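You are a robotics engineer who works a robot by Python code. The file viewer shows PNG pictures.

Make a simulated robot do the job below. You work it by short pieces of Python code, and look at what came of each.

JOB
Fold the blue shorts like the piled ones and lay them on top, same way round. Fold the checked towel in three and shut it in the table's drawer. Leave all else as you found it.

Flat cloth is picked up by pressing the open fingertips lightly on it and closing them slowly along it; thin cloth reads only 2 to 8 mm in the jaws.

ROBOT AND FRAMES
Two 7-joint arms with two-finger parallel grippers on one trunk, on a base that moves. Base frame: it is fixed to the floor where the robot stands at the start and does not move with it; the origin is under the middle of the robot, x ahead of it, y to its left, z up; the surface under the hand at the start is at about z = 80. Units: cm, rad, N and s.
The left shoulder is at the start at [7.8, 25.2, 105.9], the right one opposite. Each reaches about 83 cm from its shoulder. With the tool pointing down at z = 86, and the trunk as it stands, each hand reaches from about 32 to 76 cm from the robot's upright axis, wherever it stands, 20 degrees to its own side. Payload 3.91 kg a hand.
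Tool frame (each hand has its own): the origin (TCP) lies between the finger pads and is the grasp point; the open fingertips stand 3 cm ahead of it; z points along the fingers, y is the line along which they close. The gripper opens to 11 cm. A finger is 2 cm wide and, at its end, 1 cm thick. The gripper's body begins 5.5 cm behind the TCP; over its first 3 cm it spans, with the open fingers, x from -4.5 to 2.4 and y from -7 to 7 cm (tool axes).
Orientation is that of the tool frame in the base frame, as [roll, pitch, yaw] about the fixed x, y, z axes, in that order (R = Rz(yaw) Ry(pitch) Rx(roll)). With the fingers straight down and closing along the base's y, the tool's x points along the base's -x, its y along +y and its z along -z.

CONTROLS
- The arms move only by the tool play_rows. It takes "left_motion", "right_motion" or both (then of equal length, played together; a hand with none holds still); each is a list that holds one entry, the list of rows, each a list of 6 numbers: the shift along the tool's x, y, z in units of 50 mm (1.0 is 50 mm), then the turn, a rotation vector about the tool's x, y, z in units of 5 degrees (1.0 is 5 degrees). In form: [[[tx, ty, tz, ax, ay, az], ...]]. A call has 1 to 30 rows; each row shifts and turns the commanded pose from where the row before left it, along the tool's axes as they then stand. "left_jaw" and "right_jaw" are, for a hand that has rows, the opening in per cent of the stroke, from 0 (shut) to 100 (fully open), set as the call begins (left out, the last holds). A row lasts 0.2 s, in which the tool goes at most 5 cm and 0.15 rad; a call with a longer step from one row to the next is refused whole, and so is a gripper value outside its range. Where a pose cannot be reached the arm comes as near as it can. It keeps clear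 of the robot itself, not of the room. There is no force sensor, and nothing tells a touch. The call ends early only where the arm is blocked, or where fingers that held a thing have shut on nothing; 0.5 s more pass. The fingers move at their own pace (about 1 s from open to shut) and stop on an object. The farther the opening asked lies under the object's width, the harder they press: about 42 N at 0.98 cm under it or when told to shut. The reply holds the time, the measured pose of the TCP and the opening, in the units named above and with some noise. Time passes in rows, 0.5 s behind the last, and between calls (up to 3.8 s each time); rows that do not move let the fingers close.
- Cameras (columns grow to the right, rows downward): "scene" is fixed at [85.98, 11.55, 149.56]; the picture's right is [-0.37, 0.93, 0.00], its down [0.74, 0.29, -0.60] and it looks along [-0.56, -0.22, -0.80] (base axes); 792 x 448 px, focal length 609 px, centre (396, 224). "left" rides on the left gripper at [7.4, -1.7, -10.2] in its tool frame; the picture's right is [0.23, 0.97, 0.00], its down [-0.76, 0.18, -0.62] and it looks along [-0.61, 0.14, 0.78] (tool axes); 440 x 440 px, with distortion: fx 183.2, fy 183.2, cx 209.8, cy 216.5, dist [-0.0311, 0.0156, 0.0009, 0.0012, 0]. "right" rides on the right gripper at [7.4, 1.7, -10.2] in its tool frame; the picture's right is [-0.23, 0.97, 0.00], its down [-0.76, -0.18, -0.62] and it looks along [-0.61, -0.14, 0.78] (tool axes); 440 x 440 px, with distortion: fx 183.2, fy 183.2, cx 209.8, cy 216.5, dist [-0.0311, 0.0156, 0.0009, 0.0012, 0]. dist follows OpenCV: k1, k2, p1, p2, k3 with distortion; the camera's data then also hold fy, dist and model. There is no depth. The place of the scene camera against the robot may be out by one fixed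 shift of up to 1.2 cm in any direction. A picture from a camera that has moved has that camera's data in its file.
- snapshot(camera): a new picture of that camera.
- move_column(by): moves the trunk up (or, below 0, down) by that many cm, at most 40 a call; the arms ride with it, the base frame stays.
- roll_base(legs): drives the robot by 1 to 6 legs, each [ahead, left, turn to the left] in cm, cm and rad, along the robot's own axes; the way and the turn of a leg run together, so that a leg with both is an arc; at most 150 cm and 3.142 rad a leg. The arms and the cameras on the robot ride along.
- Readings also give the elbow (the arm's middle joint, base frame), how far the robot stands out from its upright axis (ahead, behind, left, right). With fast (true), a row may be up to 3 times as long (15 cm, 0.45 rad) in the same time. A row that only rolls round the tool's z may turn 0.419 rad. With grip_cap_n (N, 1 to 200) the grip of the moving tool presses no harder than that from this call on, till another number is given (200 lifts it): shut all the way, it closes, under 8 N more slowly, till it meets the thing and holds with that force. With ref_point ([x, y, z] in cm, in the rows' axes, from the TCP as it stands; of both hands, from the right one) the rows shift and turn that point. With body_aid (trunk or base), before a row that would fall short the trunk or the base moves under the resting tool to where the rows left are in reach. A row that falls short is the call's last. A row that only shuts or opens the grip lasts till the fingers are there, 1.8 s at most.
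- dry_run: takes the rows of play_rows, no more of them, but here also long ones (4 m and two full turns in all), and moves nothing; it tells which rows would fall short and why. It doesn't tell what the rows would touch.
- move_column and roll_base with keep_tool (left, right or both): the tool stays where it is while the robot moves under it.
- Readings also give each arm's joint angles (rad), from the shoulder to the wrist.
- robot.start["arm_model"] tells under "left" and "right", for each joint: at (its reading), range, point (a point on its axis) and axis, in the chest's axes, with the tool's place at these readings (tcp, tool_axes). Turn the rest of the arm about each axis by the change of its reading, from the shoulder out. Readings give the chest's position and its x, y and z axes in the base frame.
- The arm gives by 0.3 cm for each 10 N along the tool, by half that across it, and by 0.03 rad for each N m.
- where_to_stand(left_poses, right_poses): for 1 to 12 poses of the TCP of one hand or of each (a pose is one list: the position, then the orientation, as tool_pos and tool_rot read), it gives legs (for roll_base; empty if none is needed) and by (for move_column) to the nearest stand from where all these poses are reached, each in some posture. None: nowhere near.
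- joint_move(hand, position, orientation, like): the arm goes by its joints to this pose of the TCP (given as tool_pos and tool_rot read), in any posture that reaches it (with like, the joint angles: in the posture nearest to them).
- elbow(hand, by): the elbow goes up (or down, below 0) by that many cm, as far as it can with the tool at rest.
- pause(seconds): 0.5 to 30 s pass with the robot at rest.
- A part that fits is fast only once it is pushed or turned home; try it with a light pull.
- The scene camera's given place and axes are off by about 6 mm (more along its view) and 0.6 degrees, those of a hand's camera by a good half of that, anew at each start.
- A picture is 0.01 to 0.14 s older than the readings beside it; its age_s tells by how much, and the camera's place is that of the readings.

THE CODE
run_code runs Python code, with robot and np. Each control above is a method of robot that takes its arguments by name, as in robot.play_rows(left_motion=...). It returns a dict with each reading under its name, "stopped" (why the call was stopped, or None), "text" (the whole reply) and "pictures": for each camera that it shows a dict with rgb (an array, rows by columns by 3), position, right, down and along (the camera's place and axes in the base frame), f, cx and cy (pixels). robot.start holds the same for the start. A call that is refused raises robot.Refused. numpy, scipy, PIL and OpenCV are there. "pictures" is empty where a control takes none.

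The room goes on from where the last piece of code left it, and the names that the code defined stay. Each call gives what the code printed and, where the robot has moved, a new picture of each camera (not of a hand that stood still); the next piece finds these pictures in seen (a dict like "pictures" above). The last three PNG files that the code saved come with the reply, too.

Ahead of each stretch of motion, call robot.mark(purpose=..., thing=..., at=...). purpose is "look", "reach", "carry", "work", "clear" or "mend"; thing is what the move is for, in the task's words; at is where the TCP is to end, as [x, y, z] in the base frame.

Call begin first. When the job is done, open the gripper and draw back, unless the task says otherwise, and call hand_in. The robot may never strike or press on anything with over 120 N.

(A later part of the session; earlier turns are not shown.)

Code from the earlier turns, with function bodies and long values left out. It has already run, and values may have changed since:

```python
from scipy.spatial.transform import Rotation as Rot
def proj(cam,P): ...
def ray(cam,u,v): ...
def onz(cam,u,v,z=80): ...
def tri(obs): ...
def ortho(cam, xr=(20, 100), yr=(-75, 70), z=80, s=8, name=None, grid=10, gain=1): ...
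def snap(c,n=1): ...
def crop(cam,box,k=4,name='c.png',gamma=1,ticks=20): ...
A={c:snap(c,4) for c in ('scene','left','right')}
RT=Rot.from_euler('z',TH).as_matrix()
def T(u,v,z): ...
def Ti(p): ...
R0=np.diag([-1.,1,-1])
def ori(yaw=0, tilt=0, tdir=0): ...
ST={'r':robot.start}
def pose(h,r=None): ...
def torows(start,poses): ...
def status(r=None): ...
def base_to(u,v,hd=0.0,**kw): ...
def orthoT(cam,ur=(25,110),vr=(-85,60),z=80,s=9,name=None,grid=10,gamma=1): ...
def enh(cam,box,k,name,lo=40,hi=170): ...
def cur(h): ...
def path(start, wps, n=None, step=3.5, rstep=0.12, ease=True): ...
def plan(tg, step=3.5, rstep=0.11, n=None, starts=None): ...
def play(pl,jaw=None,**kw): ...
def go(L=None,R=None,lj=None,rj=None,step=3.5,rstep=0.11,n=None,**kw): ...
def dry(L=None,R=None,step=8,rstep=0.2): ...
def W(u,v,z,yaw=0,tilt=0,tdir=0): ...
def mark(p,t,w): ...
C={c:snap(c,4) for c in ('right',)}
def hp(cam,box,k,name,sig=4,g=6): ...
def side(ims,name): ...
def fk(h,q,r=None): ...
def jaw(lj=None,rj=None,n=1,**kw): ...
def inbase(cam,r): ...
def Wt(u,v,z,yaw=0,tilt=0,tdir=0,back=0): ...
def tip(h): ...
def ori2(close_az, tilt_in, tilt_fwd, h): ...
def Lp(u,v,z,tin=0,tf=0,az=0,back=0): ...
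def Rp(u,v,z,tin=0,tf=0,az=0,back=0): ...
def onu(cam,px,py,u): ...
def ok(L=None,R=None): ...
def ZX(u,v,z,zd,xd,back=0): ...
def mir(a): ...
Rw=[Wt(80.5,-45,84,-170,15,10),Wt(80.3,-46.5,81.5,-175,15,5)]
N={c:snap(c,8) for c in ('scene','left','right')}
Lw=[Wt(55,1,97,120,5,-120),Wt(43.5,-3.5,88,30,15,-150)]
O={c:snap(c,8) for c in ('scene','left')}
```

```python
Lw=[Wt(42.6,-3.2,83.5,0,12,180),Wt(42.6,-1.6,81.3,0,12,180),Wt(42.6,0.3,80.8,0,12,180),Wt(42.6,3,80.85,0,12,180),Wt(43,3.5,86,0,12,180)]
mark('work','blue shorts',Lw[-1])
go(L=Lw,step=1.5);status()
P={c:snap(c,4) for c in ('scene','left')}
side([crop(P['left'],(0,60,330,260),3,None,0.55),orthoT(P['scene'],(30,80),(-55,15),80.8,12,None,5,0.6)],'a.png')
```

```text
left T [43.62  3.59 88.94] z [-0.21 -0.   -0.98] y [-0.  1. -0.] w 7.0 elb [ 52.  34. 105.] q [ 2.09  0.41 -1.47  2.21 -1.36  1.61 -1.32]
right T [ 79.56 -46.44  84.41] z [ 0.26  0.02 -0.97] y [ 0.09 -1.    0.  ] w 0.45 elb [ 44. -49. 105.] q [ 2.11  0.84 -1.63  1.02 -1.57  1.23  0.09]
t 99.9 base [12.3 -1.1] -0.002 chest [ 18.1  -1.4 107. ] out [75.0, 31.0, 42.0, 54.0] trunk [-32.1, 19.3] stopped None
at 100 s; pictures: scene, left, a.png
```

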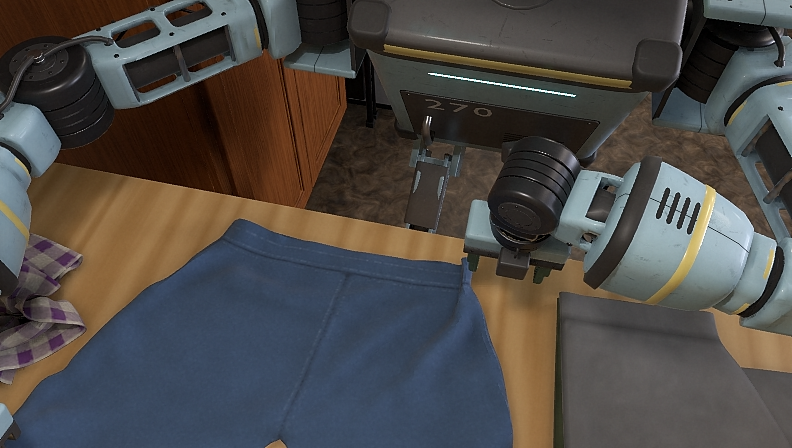

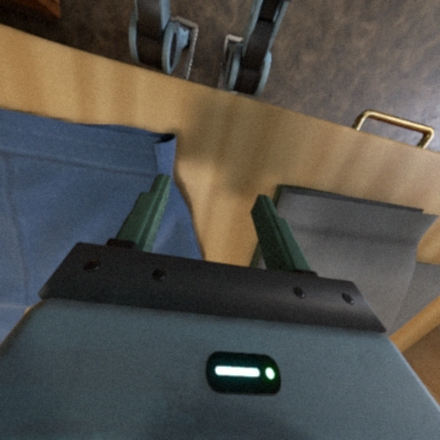

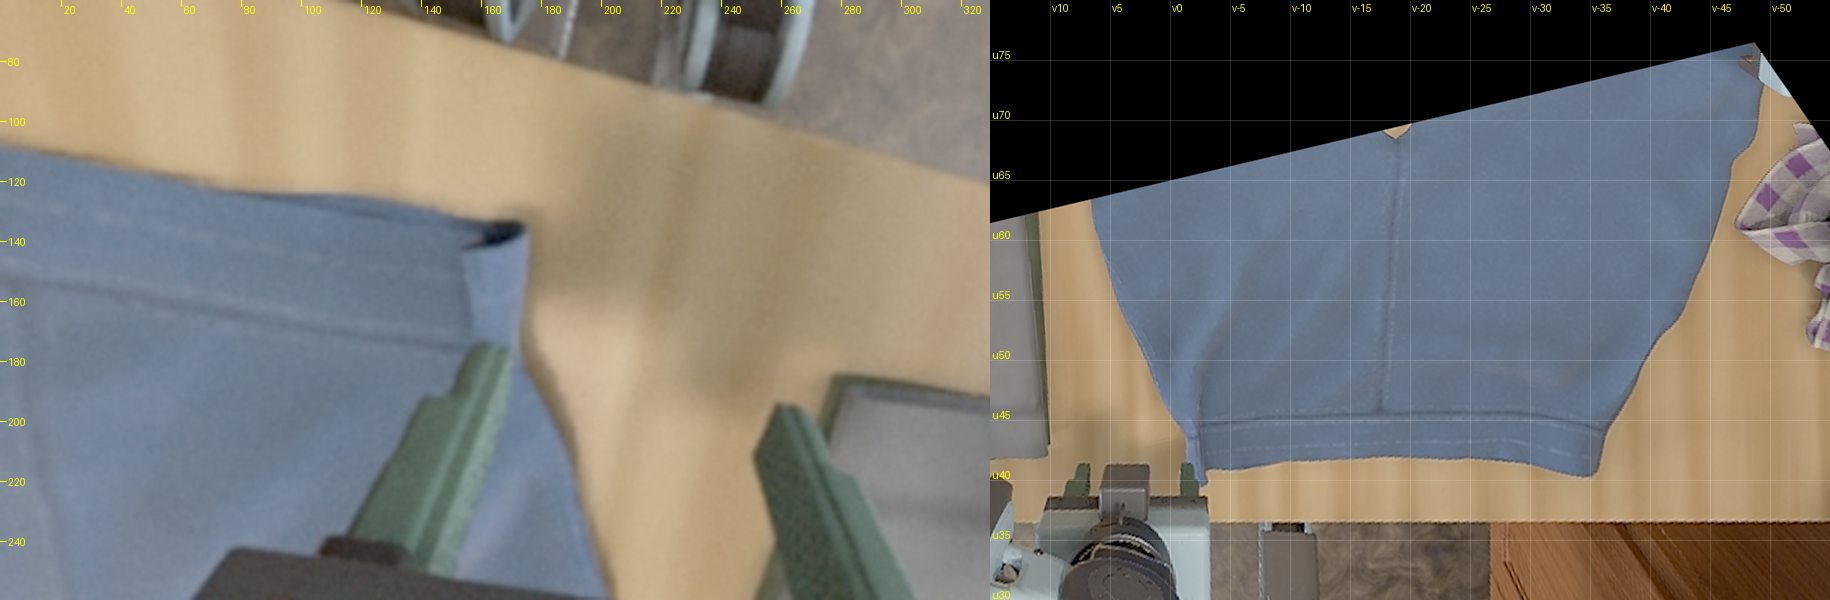

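```python
for tf in (-15,0,12):
    print('start',tf);print(ok(L=[Wt(46,-12,92,0,10,180),Wt(44,-32,87,0,abs(tf),0 if tf>0 else 180),Wt(42.6,-33.3,80.5,0,abs(tf),0 if tf>0 else 180)]))
for tl,td in ((25,0),(35,0),(45,0),(35,20)):
    print('end',tl,td);print(ok(R=[Wt(78,-18.5,103,-180,25,0),Wt(80.3,9,82.5,-180,tl,td)]))
def plist(w): return [float(x) for x in list(w[0])+list(Rot.from_matrix(w[1]).as_euler('xyz'))]
r=robot.where_to_stand(left_poses=[plist(Wt(42.6,-33.3,80.5,0,5,180)),plist(Wt(44,-18,94,0,20,-90)),plist(Wt(42.6,-2,82,0,40,-100))],right_poses=[plist(cur('right')),plist(Wt(78,-18.5,103,-180,25,0)),plist(Wt(80.3,9,82.5,-180,35,0))])
print(r['text'])
```

```text
start -15
14 left hand would fall short: row 7, 8, 9, 10, 11, 12 (row 7: the arm would meet the robot's body; short by 0.9 cm and 0.0 rad; no clear posture reaches the last pose from here; it does with the base 0.0 cm ahead and -20.0 to the left; with body_aid the robot looks for a place from which the rows are in reach)
False
start 0
14 left hand would fall short: row 7, 8, 9, 10, 11, 12 (row 7: the arm would meet the robot's body; short by 1.0 cm and 0.0 rad; no clear posture reaches the last pose from here; it does with the base 0.0 cm ahead and -20.0 to the left; with body_aid the robot looks for a place from which the rows are in reach)
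False
start 12
14 left hand would fall short: row 7, 8, 9, 10, 11, 12 (row 7: the arm would meet the robot's body; short by 1.4 cm and 0.017 rad; no clear posture reaches the last pose from here; it does with the base -14.1 cm ahead and -14.1 to the left; with body_aid the robot looks for a place from which the rows are in reach)
False
end 25 0
21 right hand would fall short: row 21 (row 21: the arm would meet the robot's body; short by 1.9 cm and 0.0 rad; no clear posture reaches the last pose from here; it does with the base 10.0 cm ahead and 0.0 to the left; it does with the tool turned by [0.192, -0.157, 0.07] rad about the base axes; with body_aid the robot looks for a place from which the rows are in reach)
False
end 35 0
True
end 45 0
True
end 35 20
True
legs: None
by: None
at 100 s; pictures: scene
```

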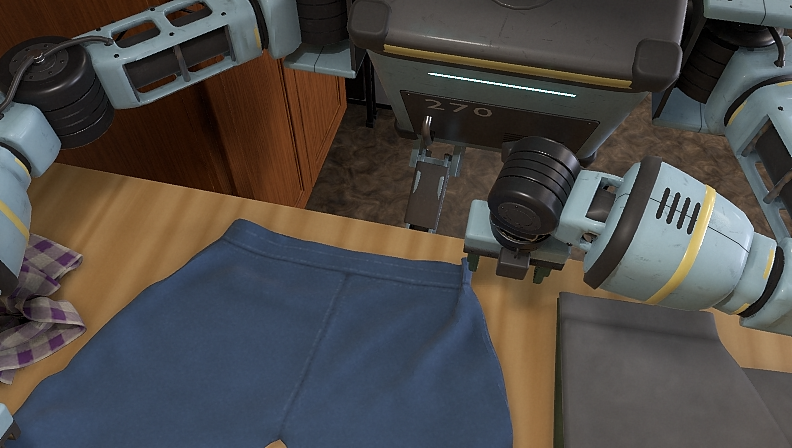

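```python
r=robot.where_to_stand(left_poses=[plist(Wt(42,-33.5,80.5,0,10,180))],right_poses=[plist(cur('right'))]);print(r['text'])
mark('reach','blue shorts',Wt(42,-33.5,80.5,0,10,180))
base_to(10,-19,keep_tool='right');status()
Lw=[Wt(42.6,-29,86,0,10,180),Wt(42.2,-33.5,84,0,10,180),Wt(42,-33.5,80.4,0,10,180)]
if ok(Lw):
    go(L=Lw[:2]);status()
Q={c:snap(c,4) for c in ('scene','left')}
side([orthoT(Q['left'],(33,58),(-45,-15),80.6,24,None,2,0.6),orthoT(Q['scene'],(30,80),(-55,15),80.8,12,None,5,0.6)],'a.png')
```

```text
legs: [[7.5, -15.0, 0.0]]
by: 10.0
left T [ 41.18 -14.7   88.91] z [-0.21 -0.   -0.98] y [-0.  1. -0.] w 7.0 elb [ 49.  16. 105.] q [ 2.09  0.41 -1.48  2.21 -1.36  1.61 -1.32]
right T [ 79.42 -47.05  84.42] z [ 0.26  0.02 -0.97] y [ 0.08 -1.   -0.  ] w 0.45 elb [ 47. -61. 105.] q [ 2.13  0.57 -1.67  1.12 -1.65  1.24  0.48]
t 104.4 base [  9.3 -19.7] -0.004 chest [ 15.6 -19.6 107. ] out [77.0, 31.0, 42.0, 48.0] trunk [-32.2, 19.2] stopped None
left T [ 42.73 -33.49  86.97] z [-0.18  0.   -0.98] y [-0.  1.  0.] w 7.0 elb [ 50.  -3. 104.] q [ 2.09 -0.16 -1.54  1.62 -1.44  1.58 -1.35]
right T [ 79.42 -47.03  84.42] z [ 0.26  0.02 -0.97] y [ 0.08 -1.   -0.  ] w 0.45 elb [ 47. -61. 105.] q [ 2.13  0.57 -1.67  1.12 -1.65  1.24  0.48]
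t 106.2 base [  9.3 -19.7] -0.004 chest [ 15.6 -19.6 107. ] out [77.0, 31.0, 32.0, 48.0] trunk [-32.2, 19.2] stopped None
at 106 s; pictures: scene, right, left, a.png
```

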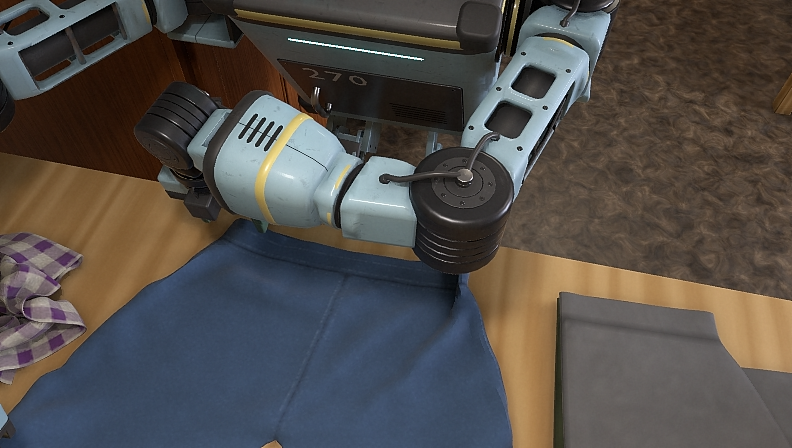

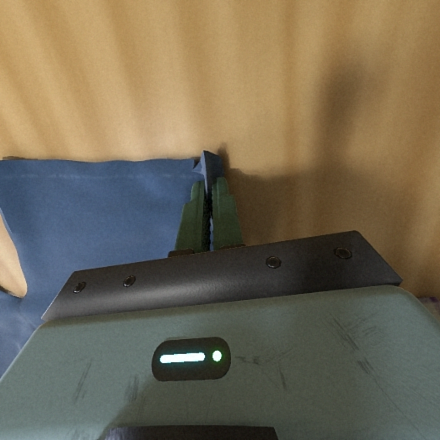

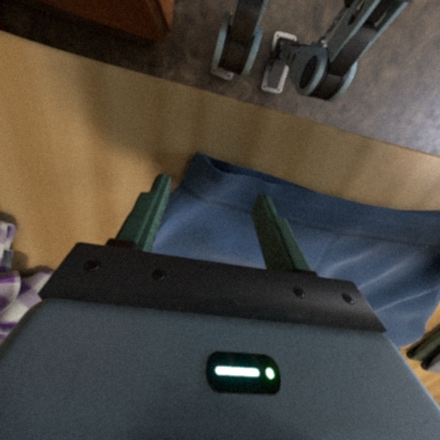

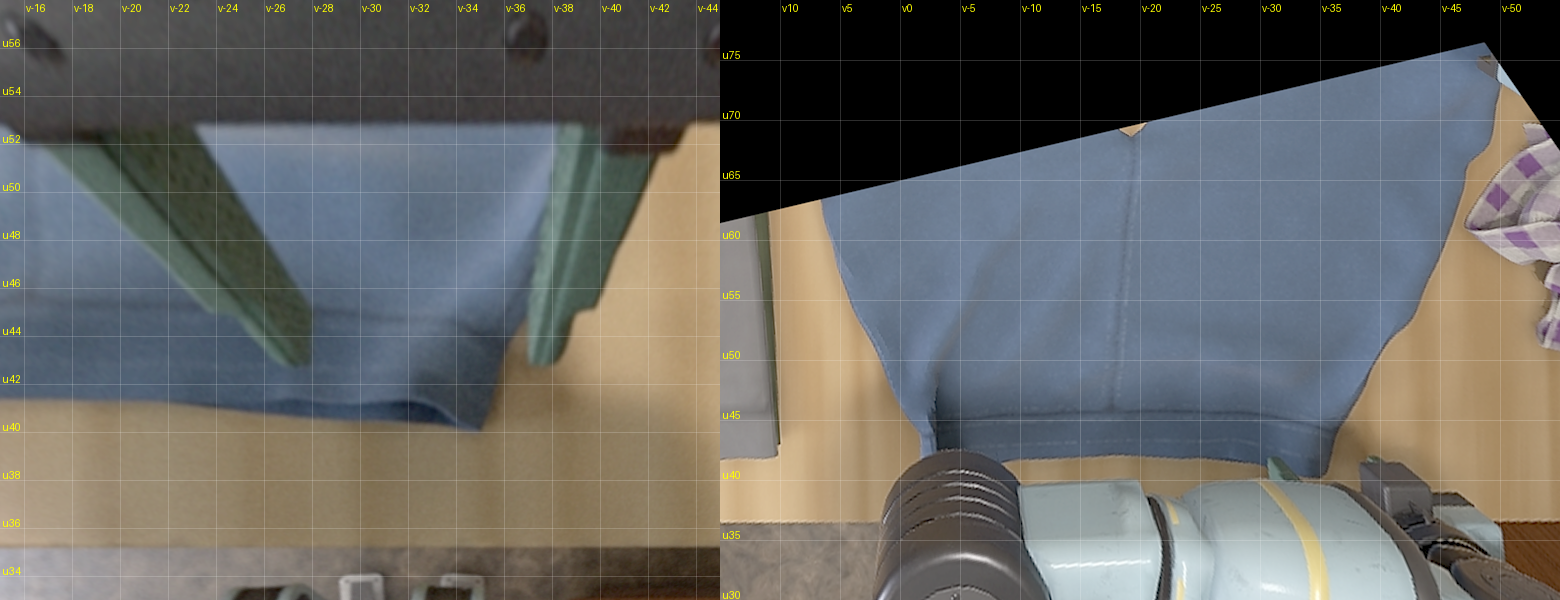

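```python
go(L=[Wt(42.5,-33.4,80.35,0,10,180)],step=2);print(tip('left'))
mark('work','blue shorts',Wt(42.5,-31.6,80.35,0,10,180))
go(L=[Wt(42.5,-31.7,80.35,0,10,180)],lj=0,n=4);print(tip('left'),ST['r']['left_width'])
```

```text
[ 42.46159889 -33.39984207  80.52636325]
[ 42.50443153 -31.65176818  80.53482786] 0.77
at 109 s; pictures: scene, left
```

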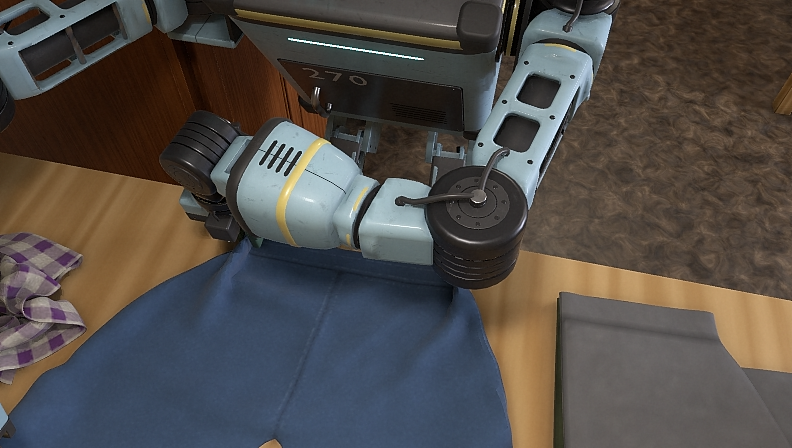

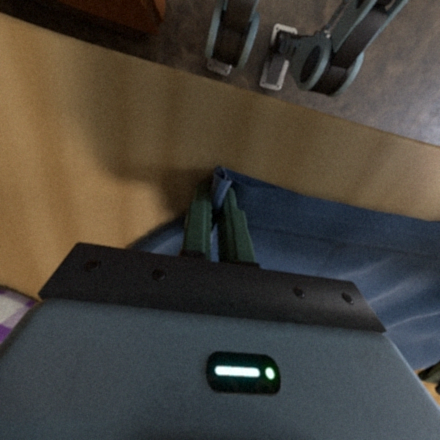

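```python
def Lt(u,v,z,side_,back_,b=0):   # left hand, yaw 0, fingers leaned to the right by side_, towards me by back_
    R=RT@Rot.from_euler('y',back_,degrees=True).as_matrix()@Rot.from_euler('x',-side_,degrees=True).as_matrix()@R0
    return (T(u,v,z)-(3+b)*R[:,2],R)
L1=[Lt(42.5,-30.6,84.8,5,10),Lt(42.5,-28.3,88,15,10)]
R1=[Wt(79.8,-40,96,-178,20,0),Wt(79.3,-28.8,104.7,-180,28,0)]
def sh(ws,dv): return [(w[0]+T(0,dv,0),w[1]) for w in ws]
L2=[Lt(42.5,-7.2,85.8,30,10),Lt(42.5,-5.8,82.5,45,10)]
R2=[Wt(79.8,2.5,96,-180,35,0),Wt(80.2,8.5,82.8,-180,40,0)]
print(ok(L1+sh(L2,-20),R1+sh(R2,-20)))
```

```text
True
at 109 s; pictures: scene
```

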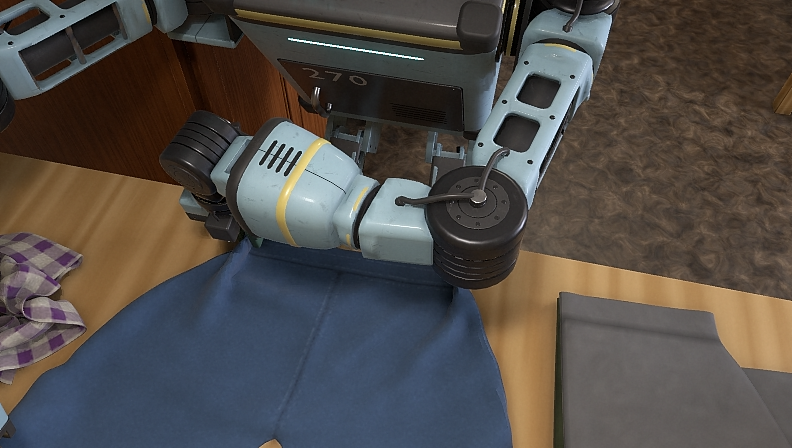

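```python
mark('work','blue shorts',L2[-1])
go(L=L1,R=R1,step=3)
base_to(9.6,-0.2);print(tip('left'),tip('right'))
L2=[Lt(42.5,-7.6,85.8,30,10),Lt(42.5,-6.3,83,45,10)]
R2=[Wt(79.8,2,96,-180,35,0),Wt(80.2,7.5,84,-180,40,0)]
if ok(L2,R2):
    go(L=L2,R=R2,step=3)
status()
U={c:snap(c,4) for c in ('scene','left','right')}
side([orthoT(U['right'],(55,100),(-28,22),81.3,13,None,5,0.6),orthoT(U['scene'],(30,80),(-45,20),81.3,12,None,5,0.6)],'a.png')
```

```text
[42.8865142  -8.59517978 88.01940246] [ 79.69469552  -8.93893419 104.63441798]
left T [42.86 -4.15 85.1 ] z [-0.12 -0.7  -0.7 ] y [-0.12  0.71 -0.69] w 0.74 elb [45. 40. 94.] q [ 1.69  0.54 -1.39  2.27 -1.84  0.97 -1.42]
right T [78.25  7.54 86.32] z [ 0.64  0.   -0.77] y [-0. -1. -0.] w 0.45 elb [ 50. -19. 106.] q [ 2.16 -0.11 -1.8   1.03 -2.12  1.14  1.35]
t 117.7 base [10.1  0.1] 0.001 chest [ 16.   -0.  107.1] out [71.0, 31.0, 46.0, 31.0] trunk [-32.3, 19.1] stopped None
at 118 s; pictures: scene, right, left, a.png
```

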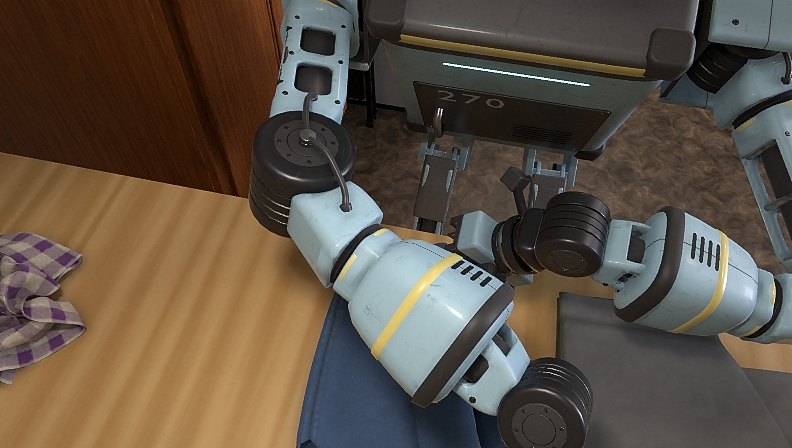

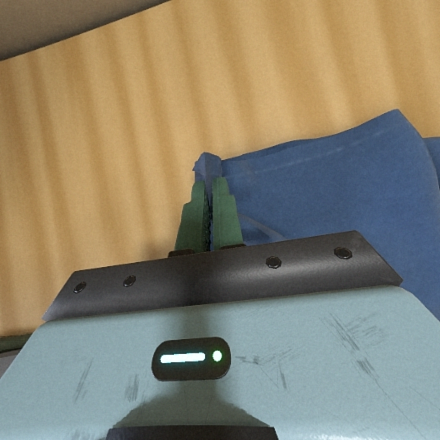

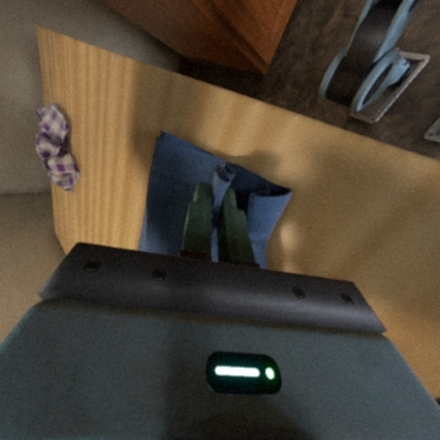

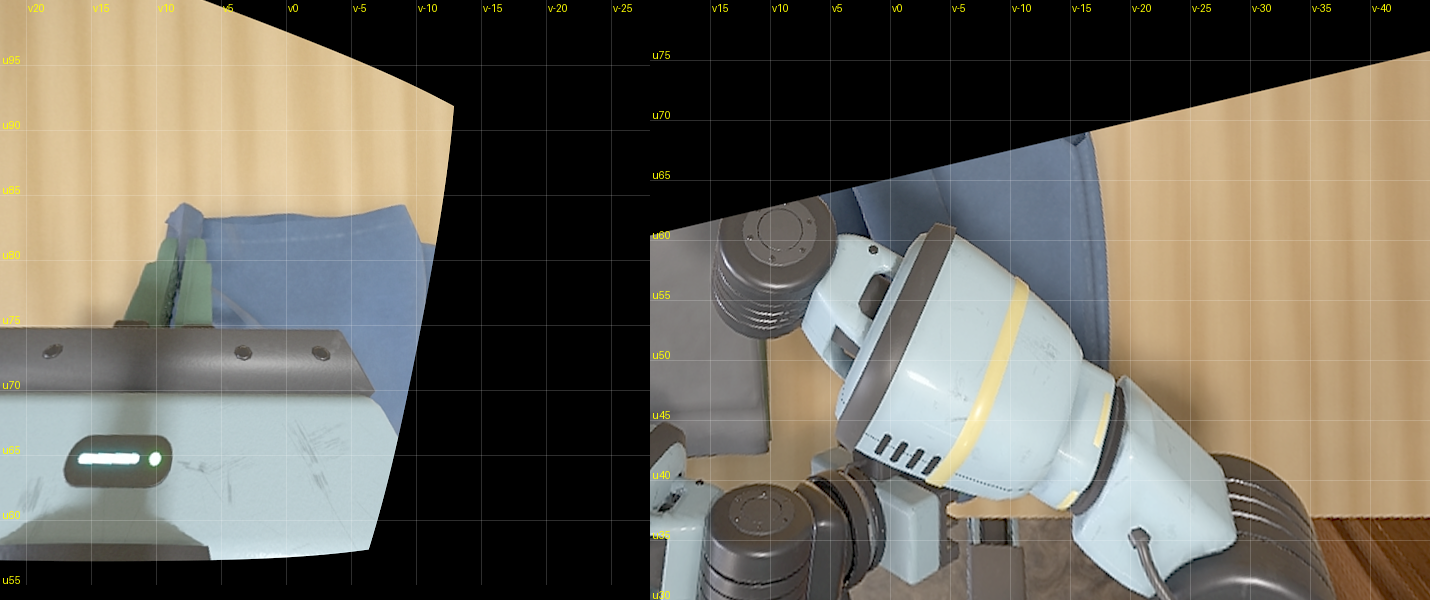

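```python
go(L=[Lt(42.8,-6.0,82.7,45,10)],R=[Wt(79.8,7.0,82.2,-180,40,0)],step=2)
mark('clear','blue shorts',Lt(48,8,98,15,0))
jaw(lj=30,rj=45)
Lw=[Lt(43,-2,86.5,45,10),Lt(52,12,102,10,0)]
Rw=[Wt(78,7,88,-180,38,0),Wt(72,-16,103,-180,15,0)]
if ok(Lw,Rw): go(L=Lw,R=Rw,lj=64,rj=64)
status()
V={c:snap(c,6) for c in ('scene','left','right')}
side([orthoT(V['left'],(35,92),(-28,22),81.3,13,None,5,0.6),orthoT(V['right'],(35,92),(-28,22),81.3,13,None,5,0.6),orthoT(V['scene'],(35,92),(-28,22),81.3,13,None,5,0.6)],'a.png')
```

```text
t 119.3 widths 3.33 4.95 z 84.81 84.57
left T [ 51.94  12.52 105.04] z [-0.   -0.17 -0.98] y [ 0.    0.98 -0.17] w 7.04 elb [ 45.  44. 112.] q [ 2.31  0.66 -1.2   2.   -1.21  1.76 -1.71]
right T [ 71.2  -15.99 105.93] z [ 0.26  0.   -0.97] y [ 0. -1. -0.] w 7.06 elb [ 47. -38. 116.] q [ 2.46  0.49 -1.52  1.4  -1.52  1.66  0.91]
t 122.2 base [10.1  0.1] 0.001 chest [ 16.   -0.  107.2] out [68.0, 31.0, 51.0, 45.0] trunk [-32.3, 19.1] stopped None
at 122 s; pictures: scene, right, left, a.png
```

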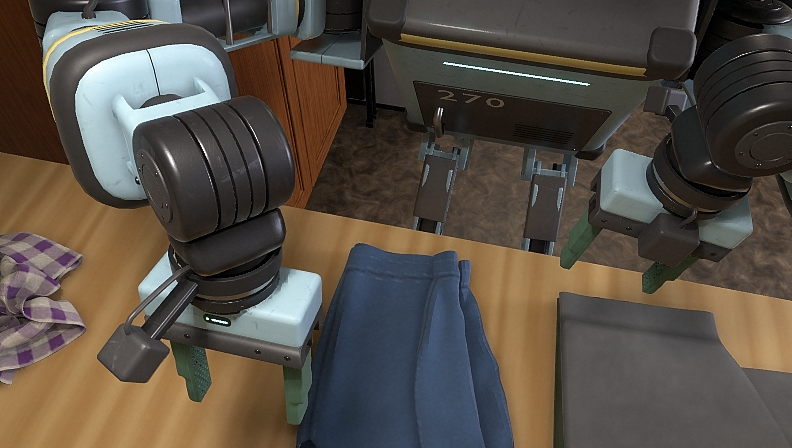

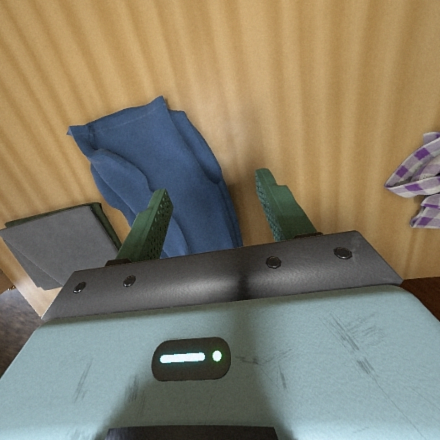

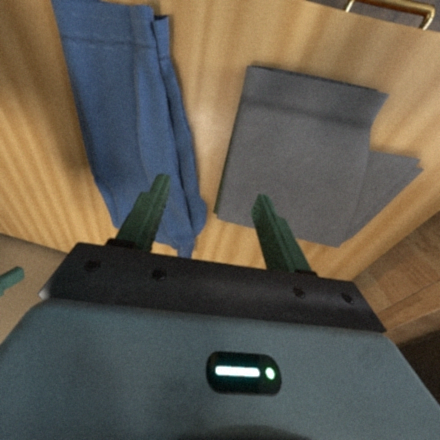

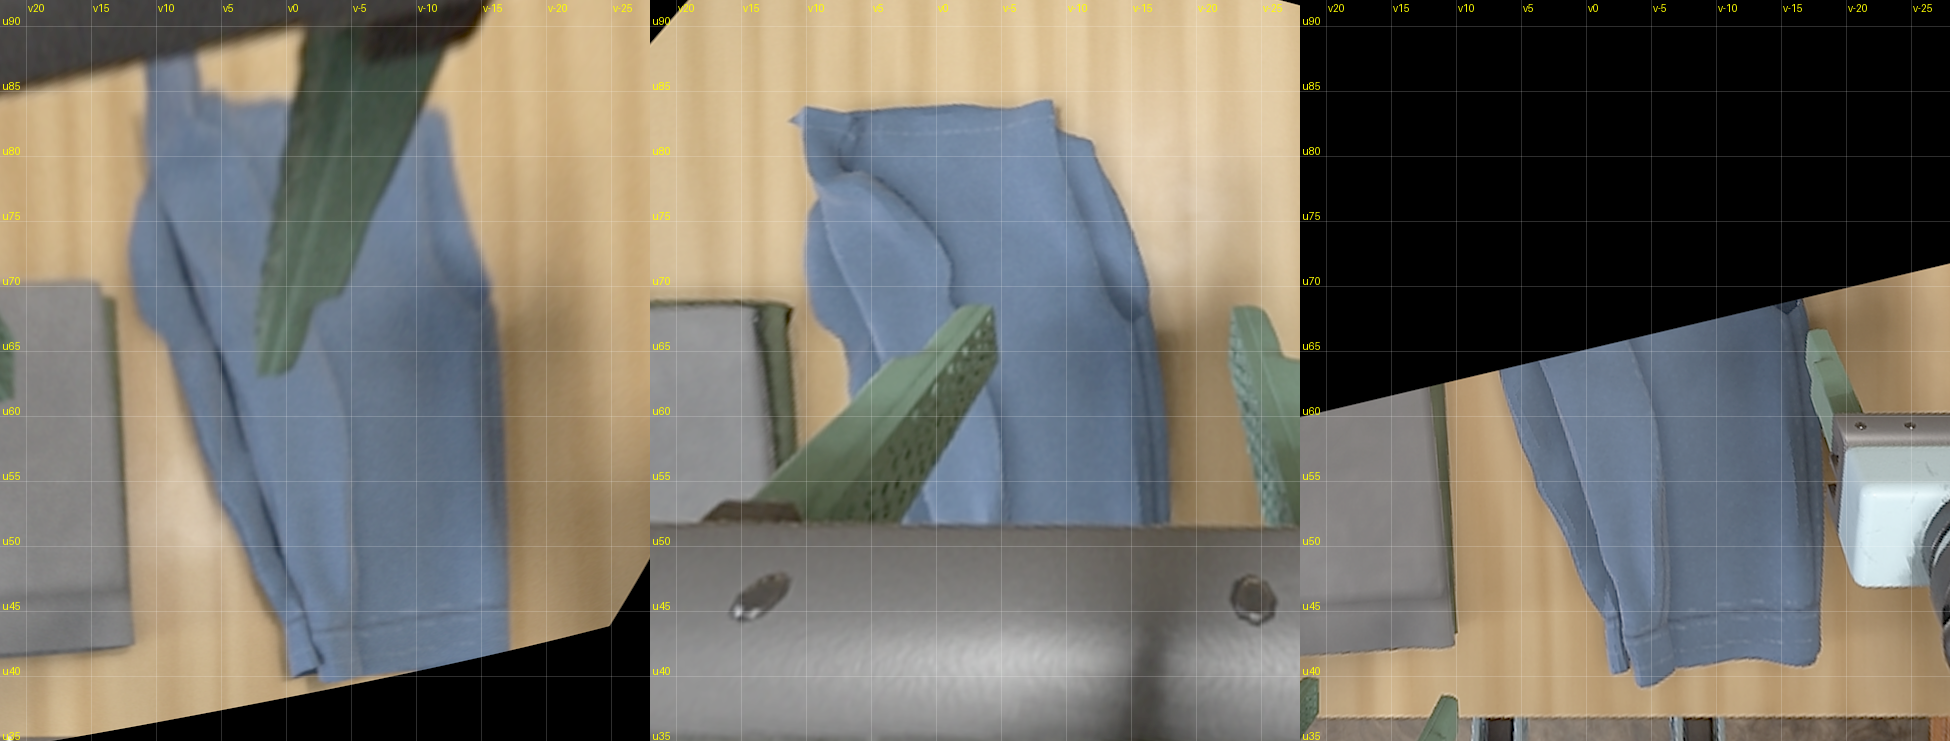

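```python
def zoom(cam,c,r=14,k=12,g=0.6):
    b=(int(c[0]-r),int(c[1]-r),int(c[0]+r),int(c[1]+r));return crop(cam,b,k,None,g,5)
ims=[orthoT(c,(36,74),(8,50),82.5,14,None,5,0.6) for c in (A['left'],C['left'],V['left'])]
side(ims,'a.png')
ims=[orthoT(c,(36,74),(8,50),82.5,14,None,5,0.6) for c in (A['scene'],V['right'],N['left'])]
side(ims,'b.png')
for n_,c in (('A',A['left']),('C',C['left']),('V',V['left']),('Vr',V['right']),('N',N['left'])): print(n_,Ti(c['position']).round(1))
side([crop(V['left'],(200,50,440,260),4,None,0.6),crop(V['right'],(0,190,130,300),6,None,0.5)],'c.png')
```

```text
A [ 39.9   2.2 116.6]
C [ 48.6   4.4 116.3]
V [ 44.5  12.7 115.4]
Vr [ 75.8 -17.7 117.7]
N [ 73.1   7.3 112.4]
at 122 s; pictures: a.png, b.png, c.png
```

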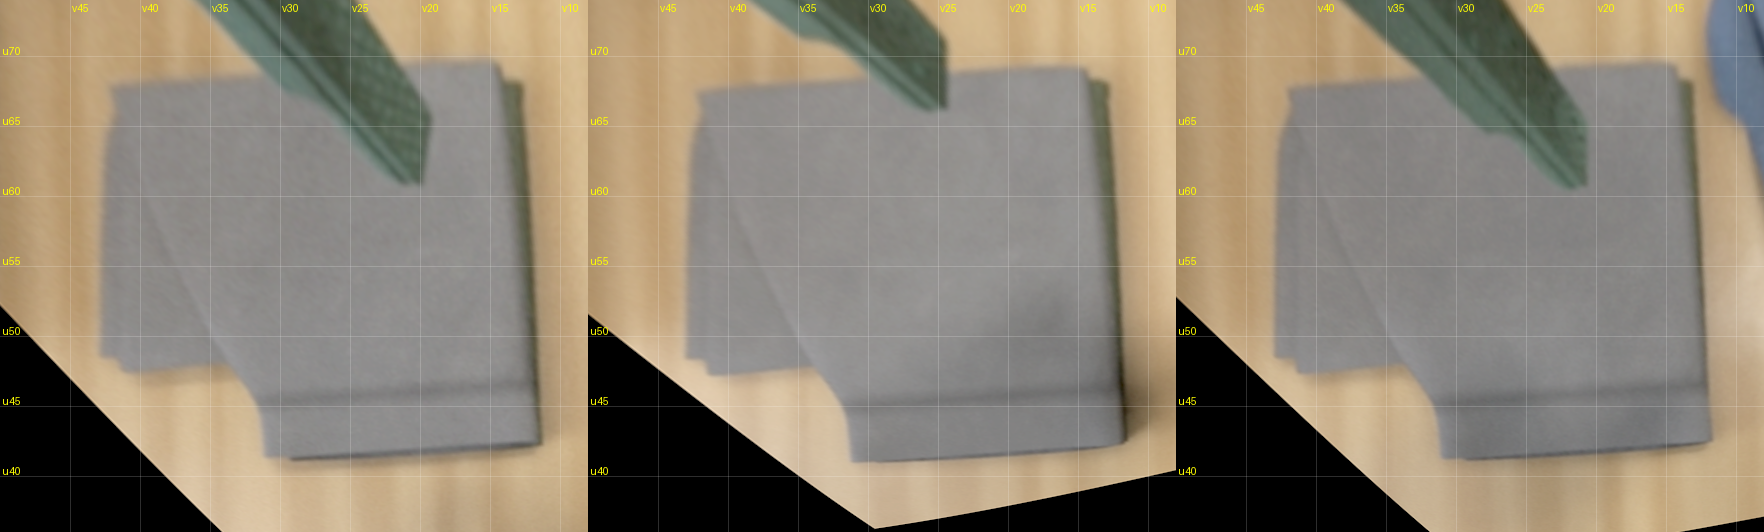

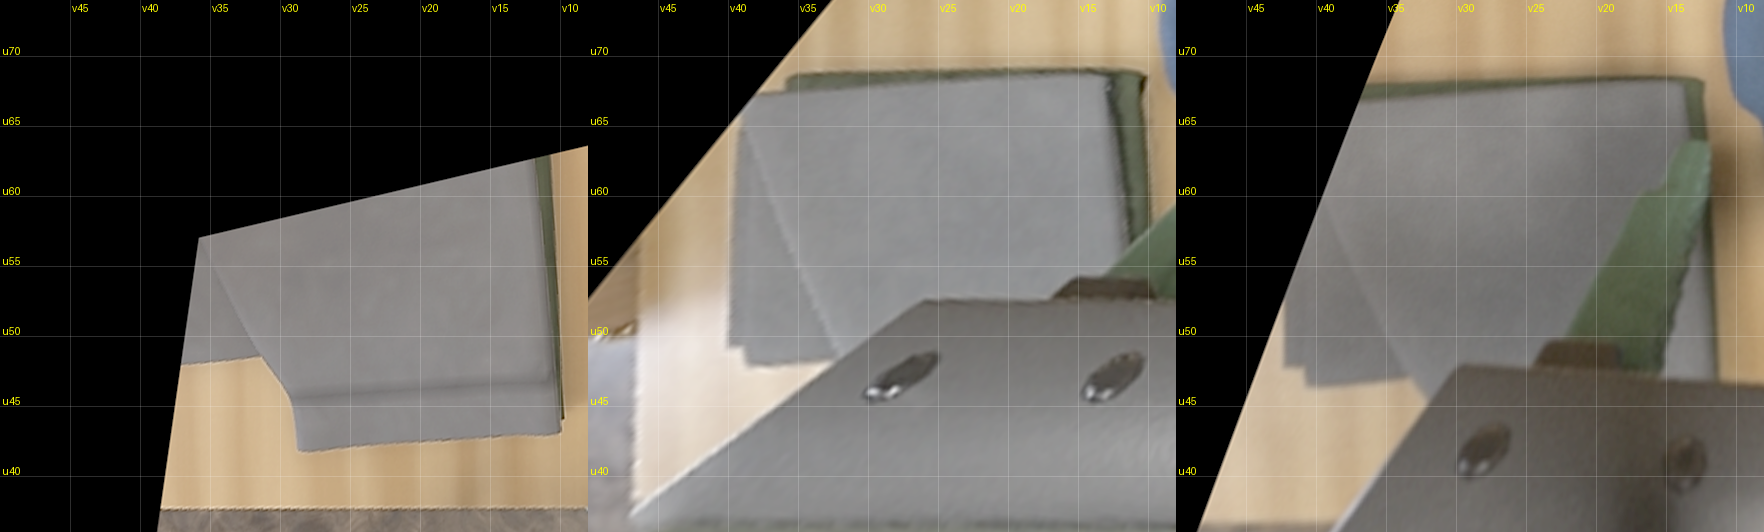

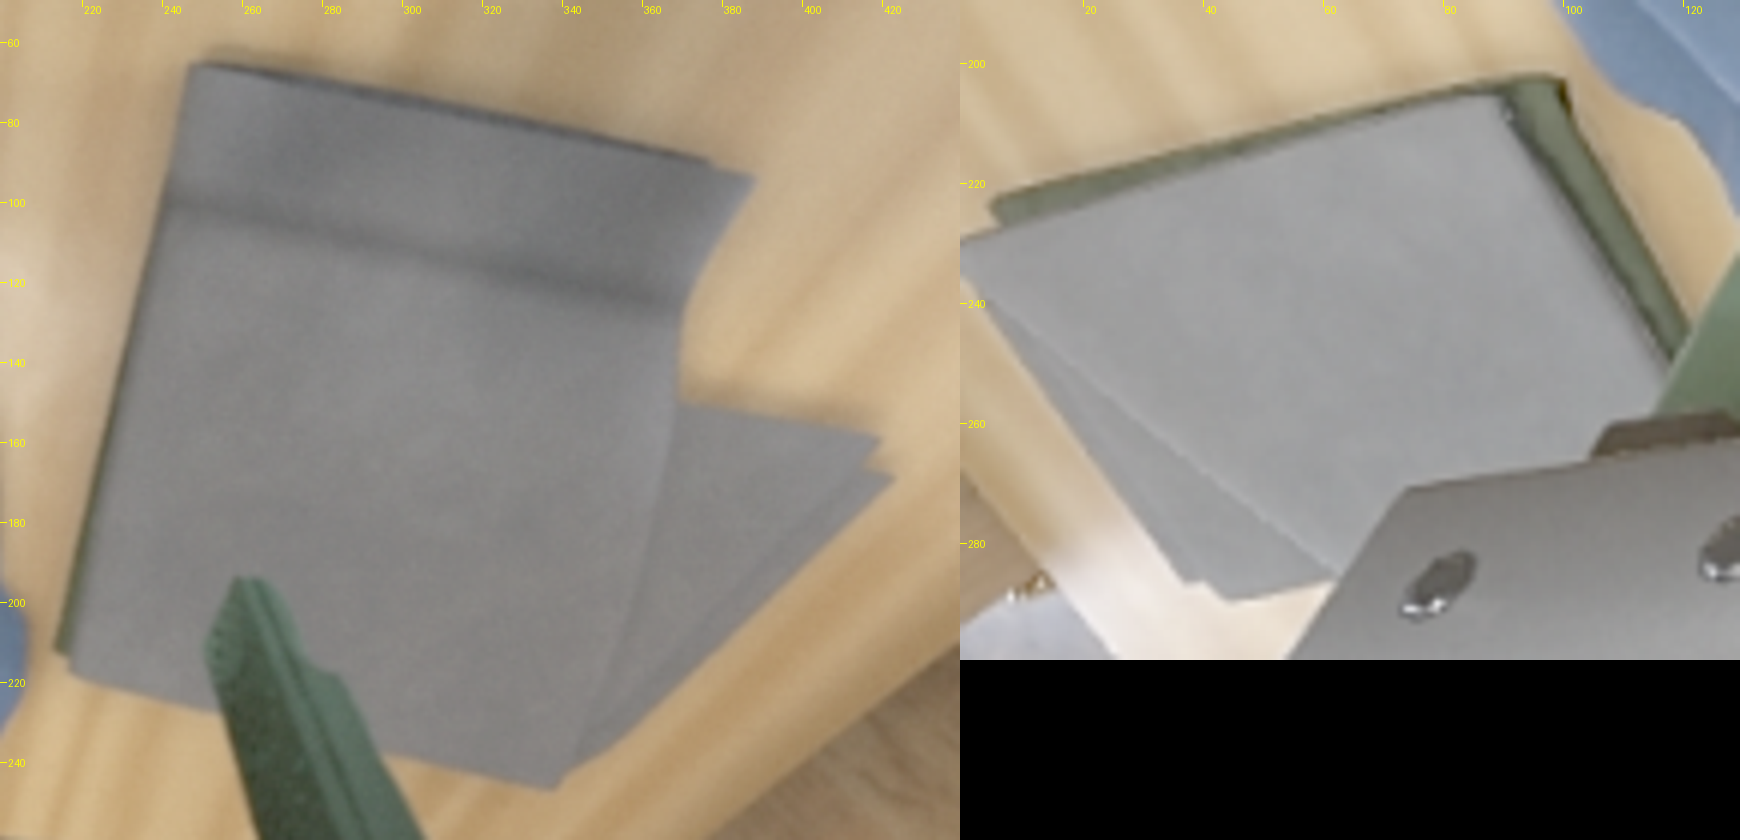

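```python
def Rs(u,v,z): return Wt(u,v,z,-72,32,108)
Rw=[Rs(67.2,-9,86),Rs(67.2,-6.5,81.2),Rs(67.2,-2,81.0),Rs(67.2,6,81.0),Rs(67.4,10.2,81.1),Rs(67.6,10,86),Wt(68,-12,99,-85,15,95)]
if ok(R=Rw):
    mark('work','blue shorts',Rw[4])
    go(R=Rw[:2],rj=100,rstep=0.14)
    go(R=Rw[2:5],step=2)
    print(tip('right'))
    mark('clear','blue shorts',Rw[-1])
    go(R=Rw[5:],rj=73)
status()
X={c:snap(c,6) for c in ('scene','left','right')}
side([orthoT(X['left'],(35,92),(-28,22),81.3,13,None,5,0.6),orthoT(X['right'],(35,92),(-28,22),81.3,13,None,5,0.6),orthoT(X['scene'],(35,92),(-28,22),81.3,13,None,5,0.6)],'a.png')
```

```text
[67.3924986  10.28619601 81.20825107]
left T [ 51.94  12.51 105.04] z [ 0.   -0.18 -0.98] y [-0.    0.98 -0.18] w 7.04 elb [ 45.  44. 112.] q [ 2.31  0.67 -1.21  2.   -1.2   1.76 -1.71]
right T [ 68.11 -12.76 101.92] z [-0.02  0.26 -0.97] y [1.   0.09 0.  ] w 7.99 elb [ 48. -39. 112.] q [ 2.3   0.5  -1.39  1.37 -1.3   1.66 -0.73]
t 131.2 base [10.1  0.1] 0.001 chest [ 16.   -0.  107.1] out [64.0, 31.0, 51.0, 46.0] trunk [-32.3, 19.1] stopped None
at 131 s; pictures: scene, right, a.png
```

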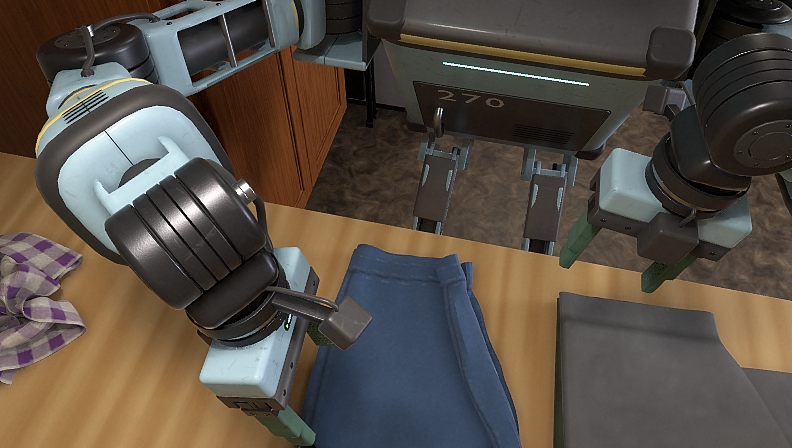

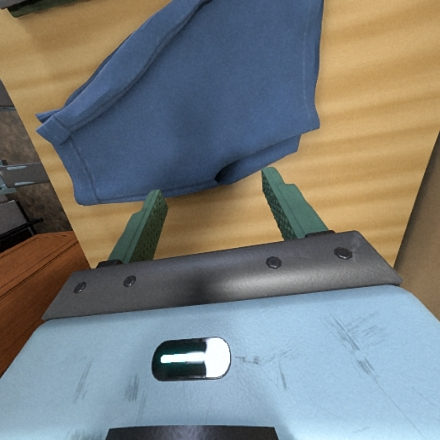

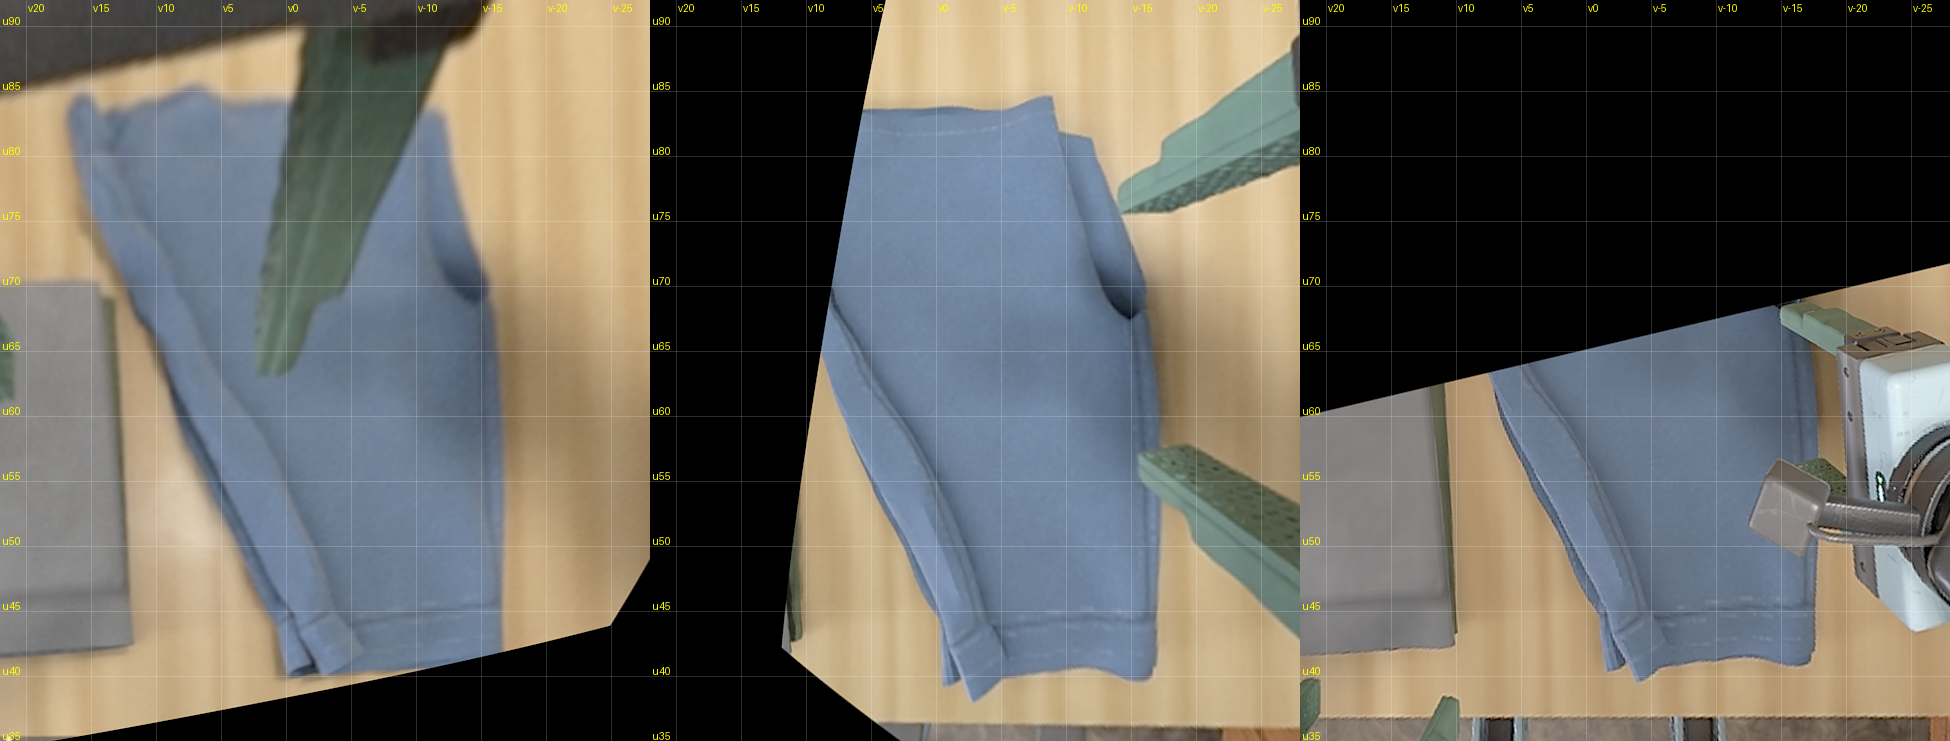

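```python
side([crop(X['left'],(110,0,260,270),4,None,0.55),crop(X['right'],(20,0,240,220),4.5,None,0.55)],'a.png')
side([crop(X['scene'],(340,230,540,448),4.5,None,0.5),hp(X['scene'],(340,230,540,448),4.5,None,3,8)],'b.png')
```

```text
at 131 s; pictures: a.png, b.png
```

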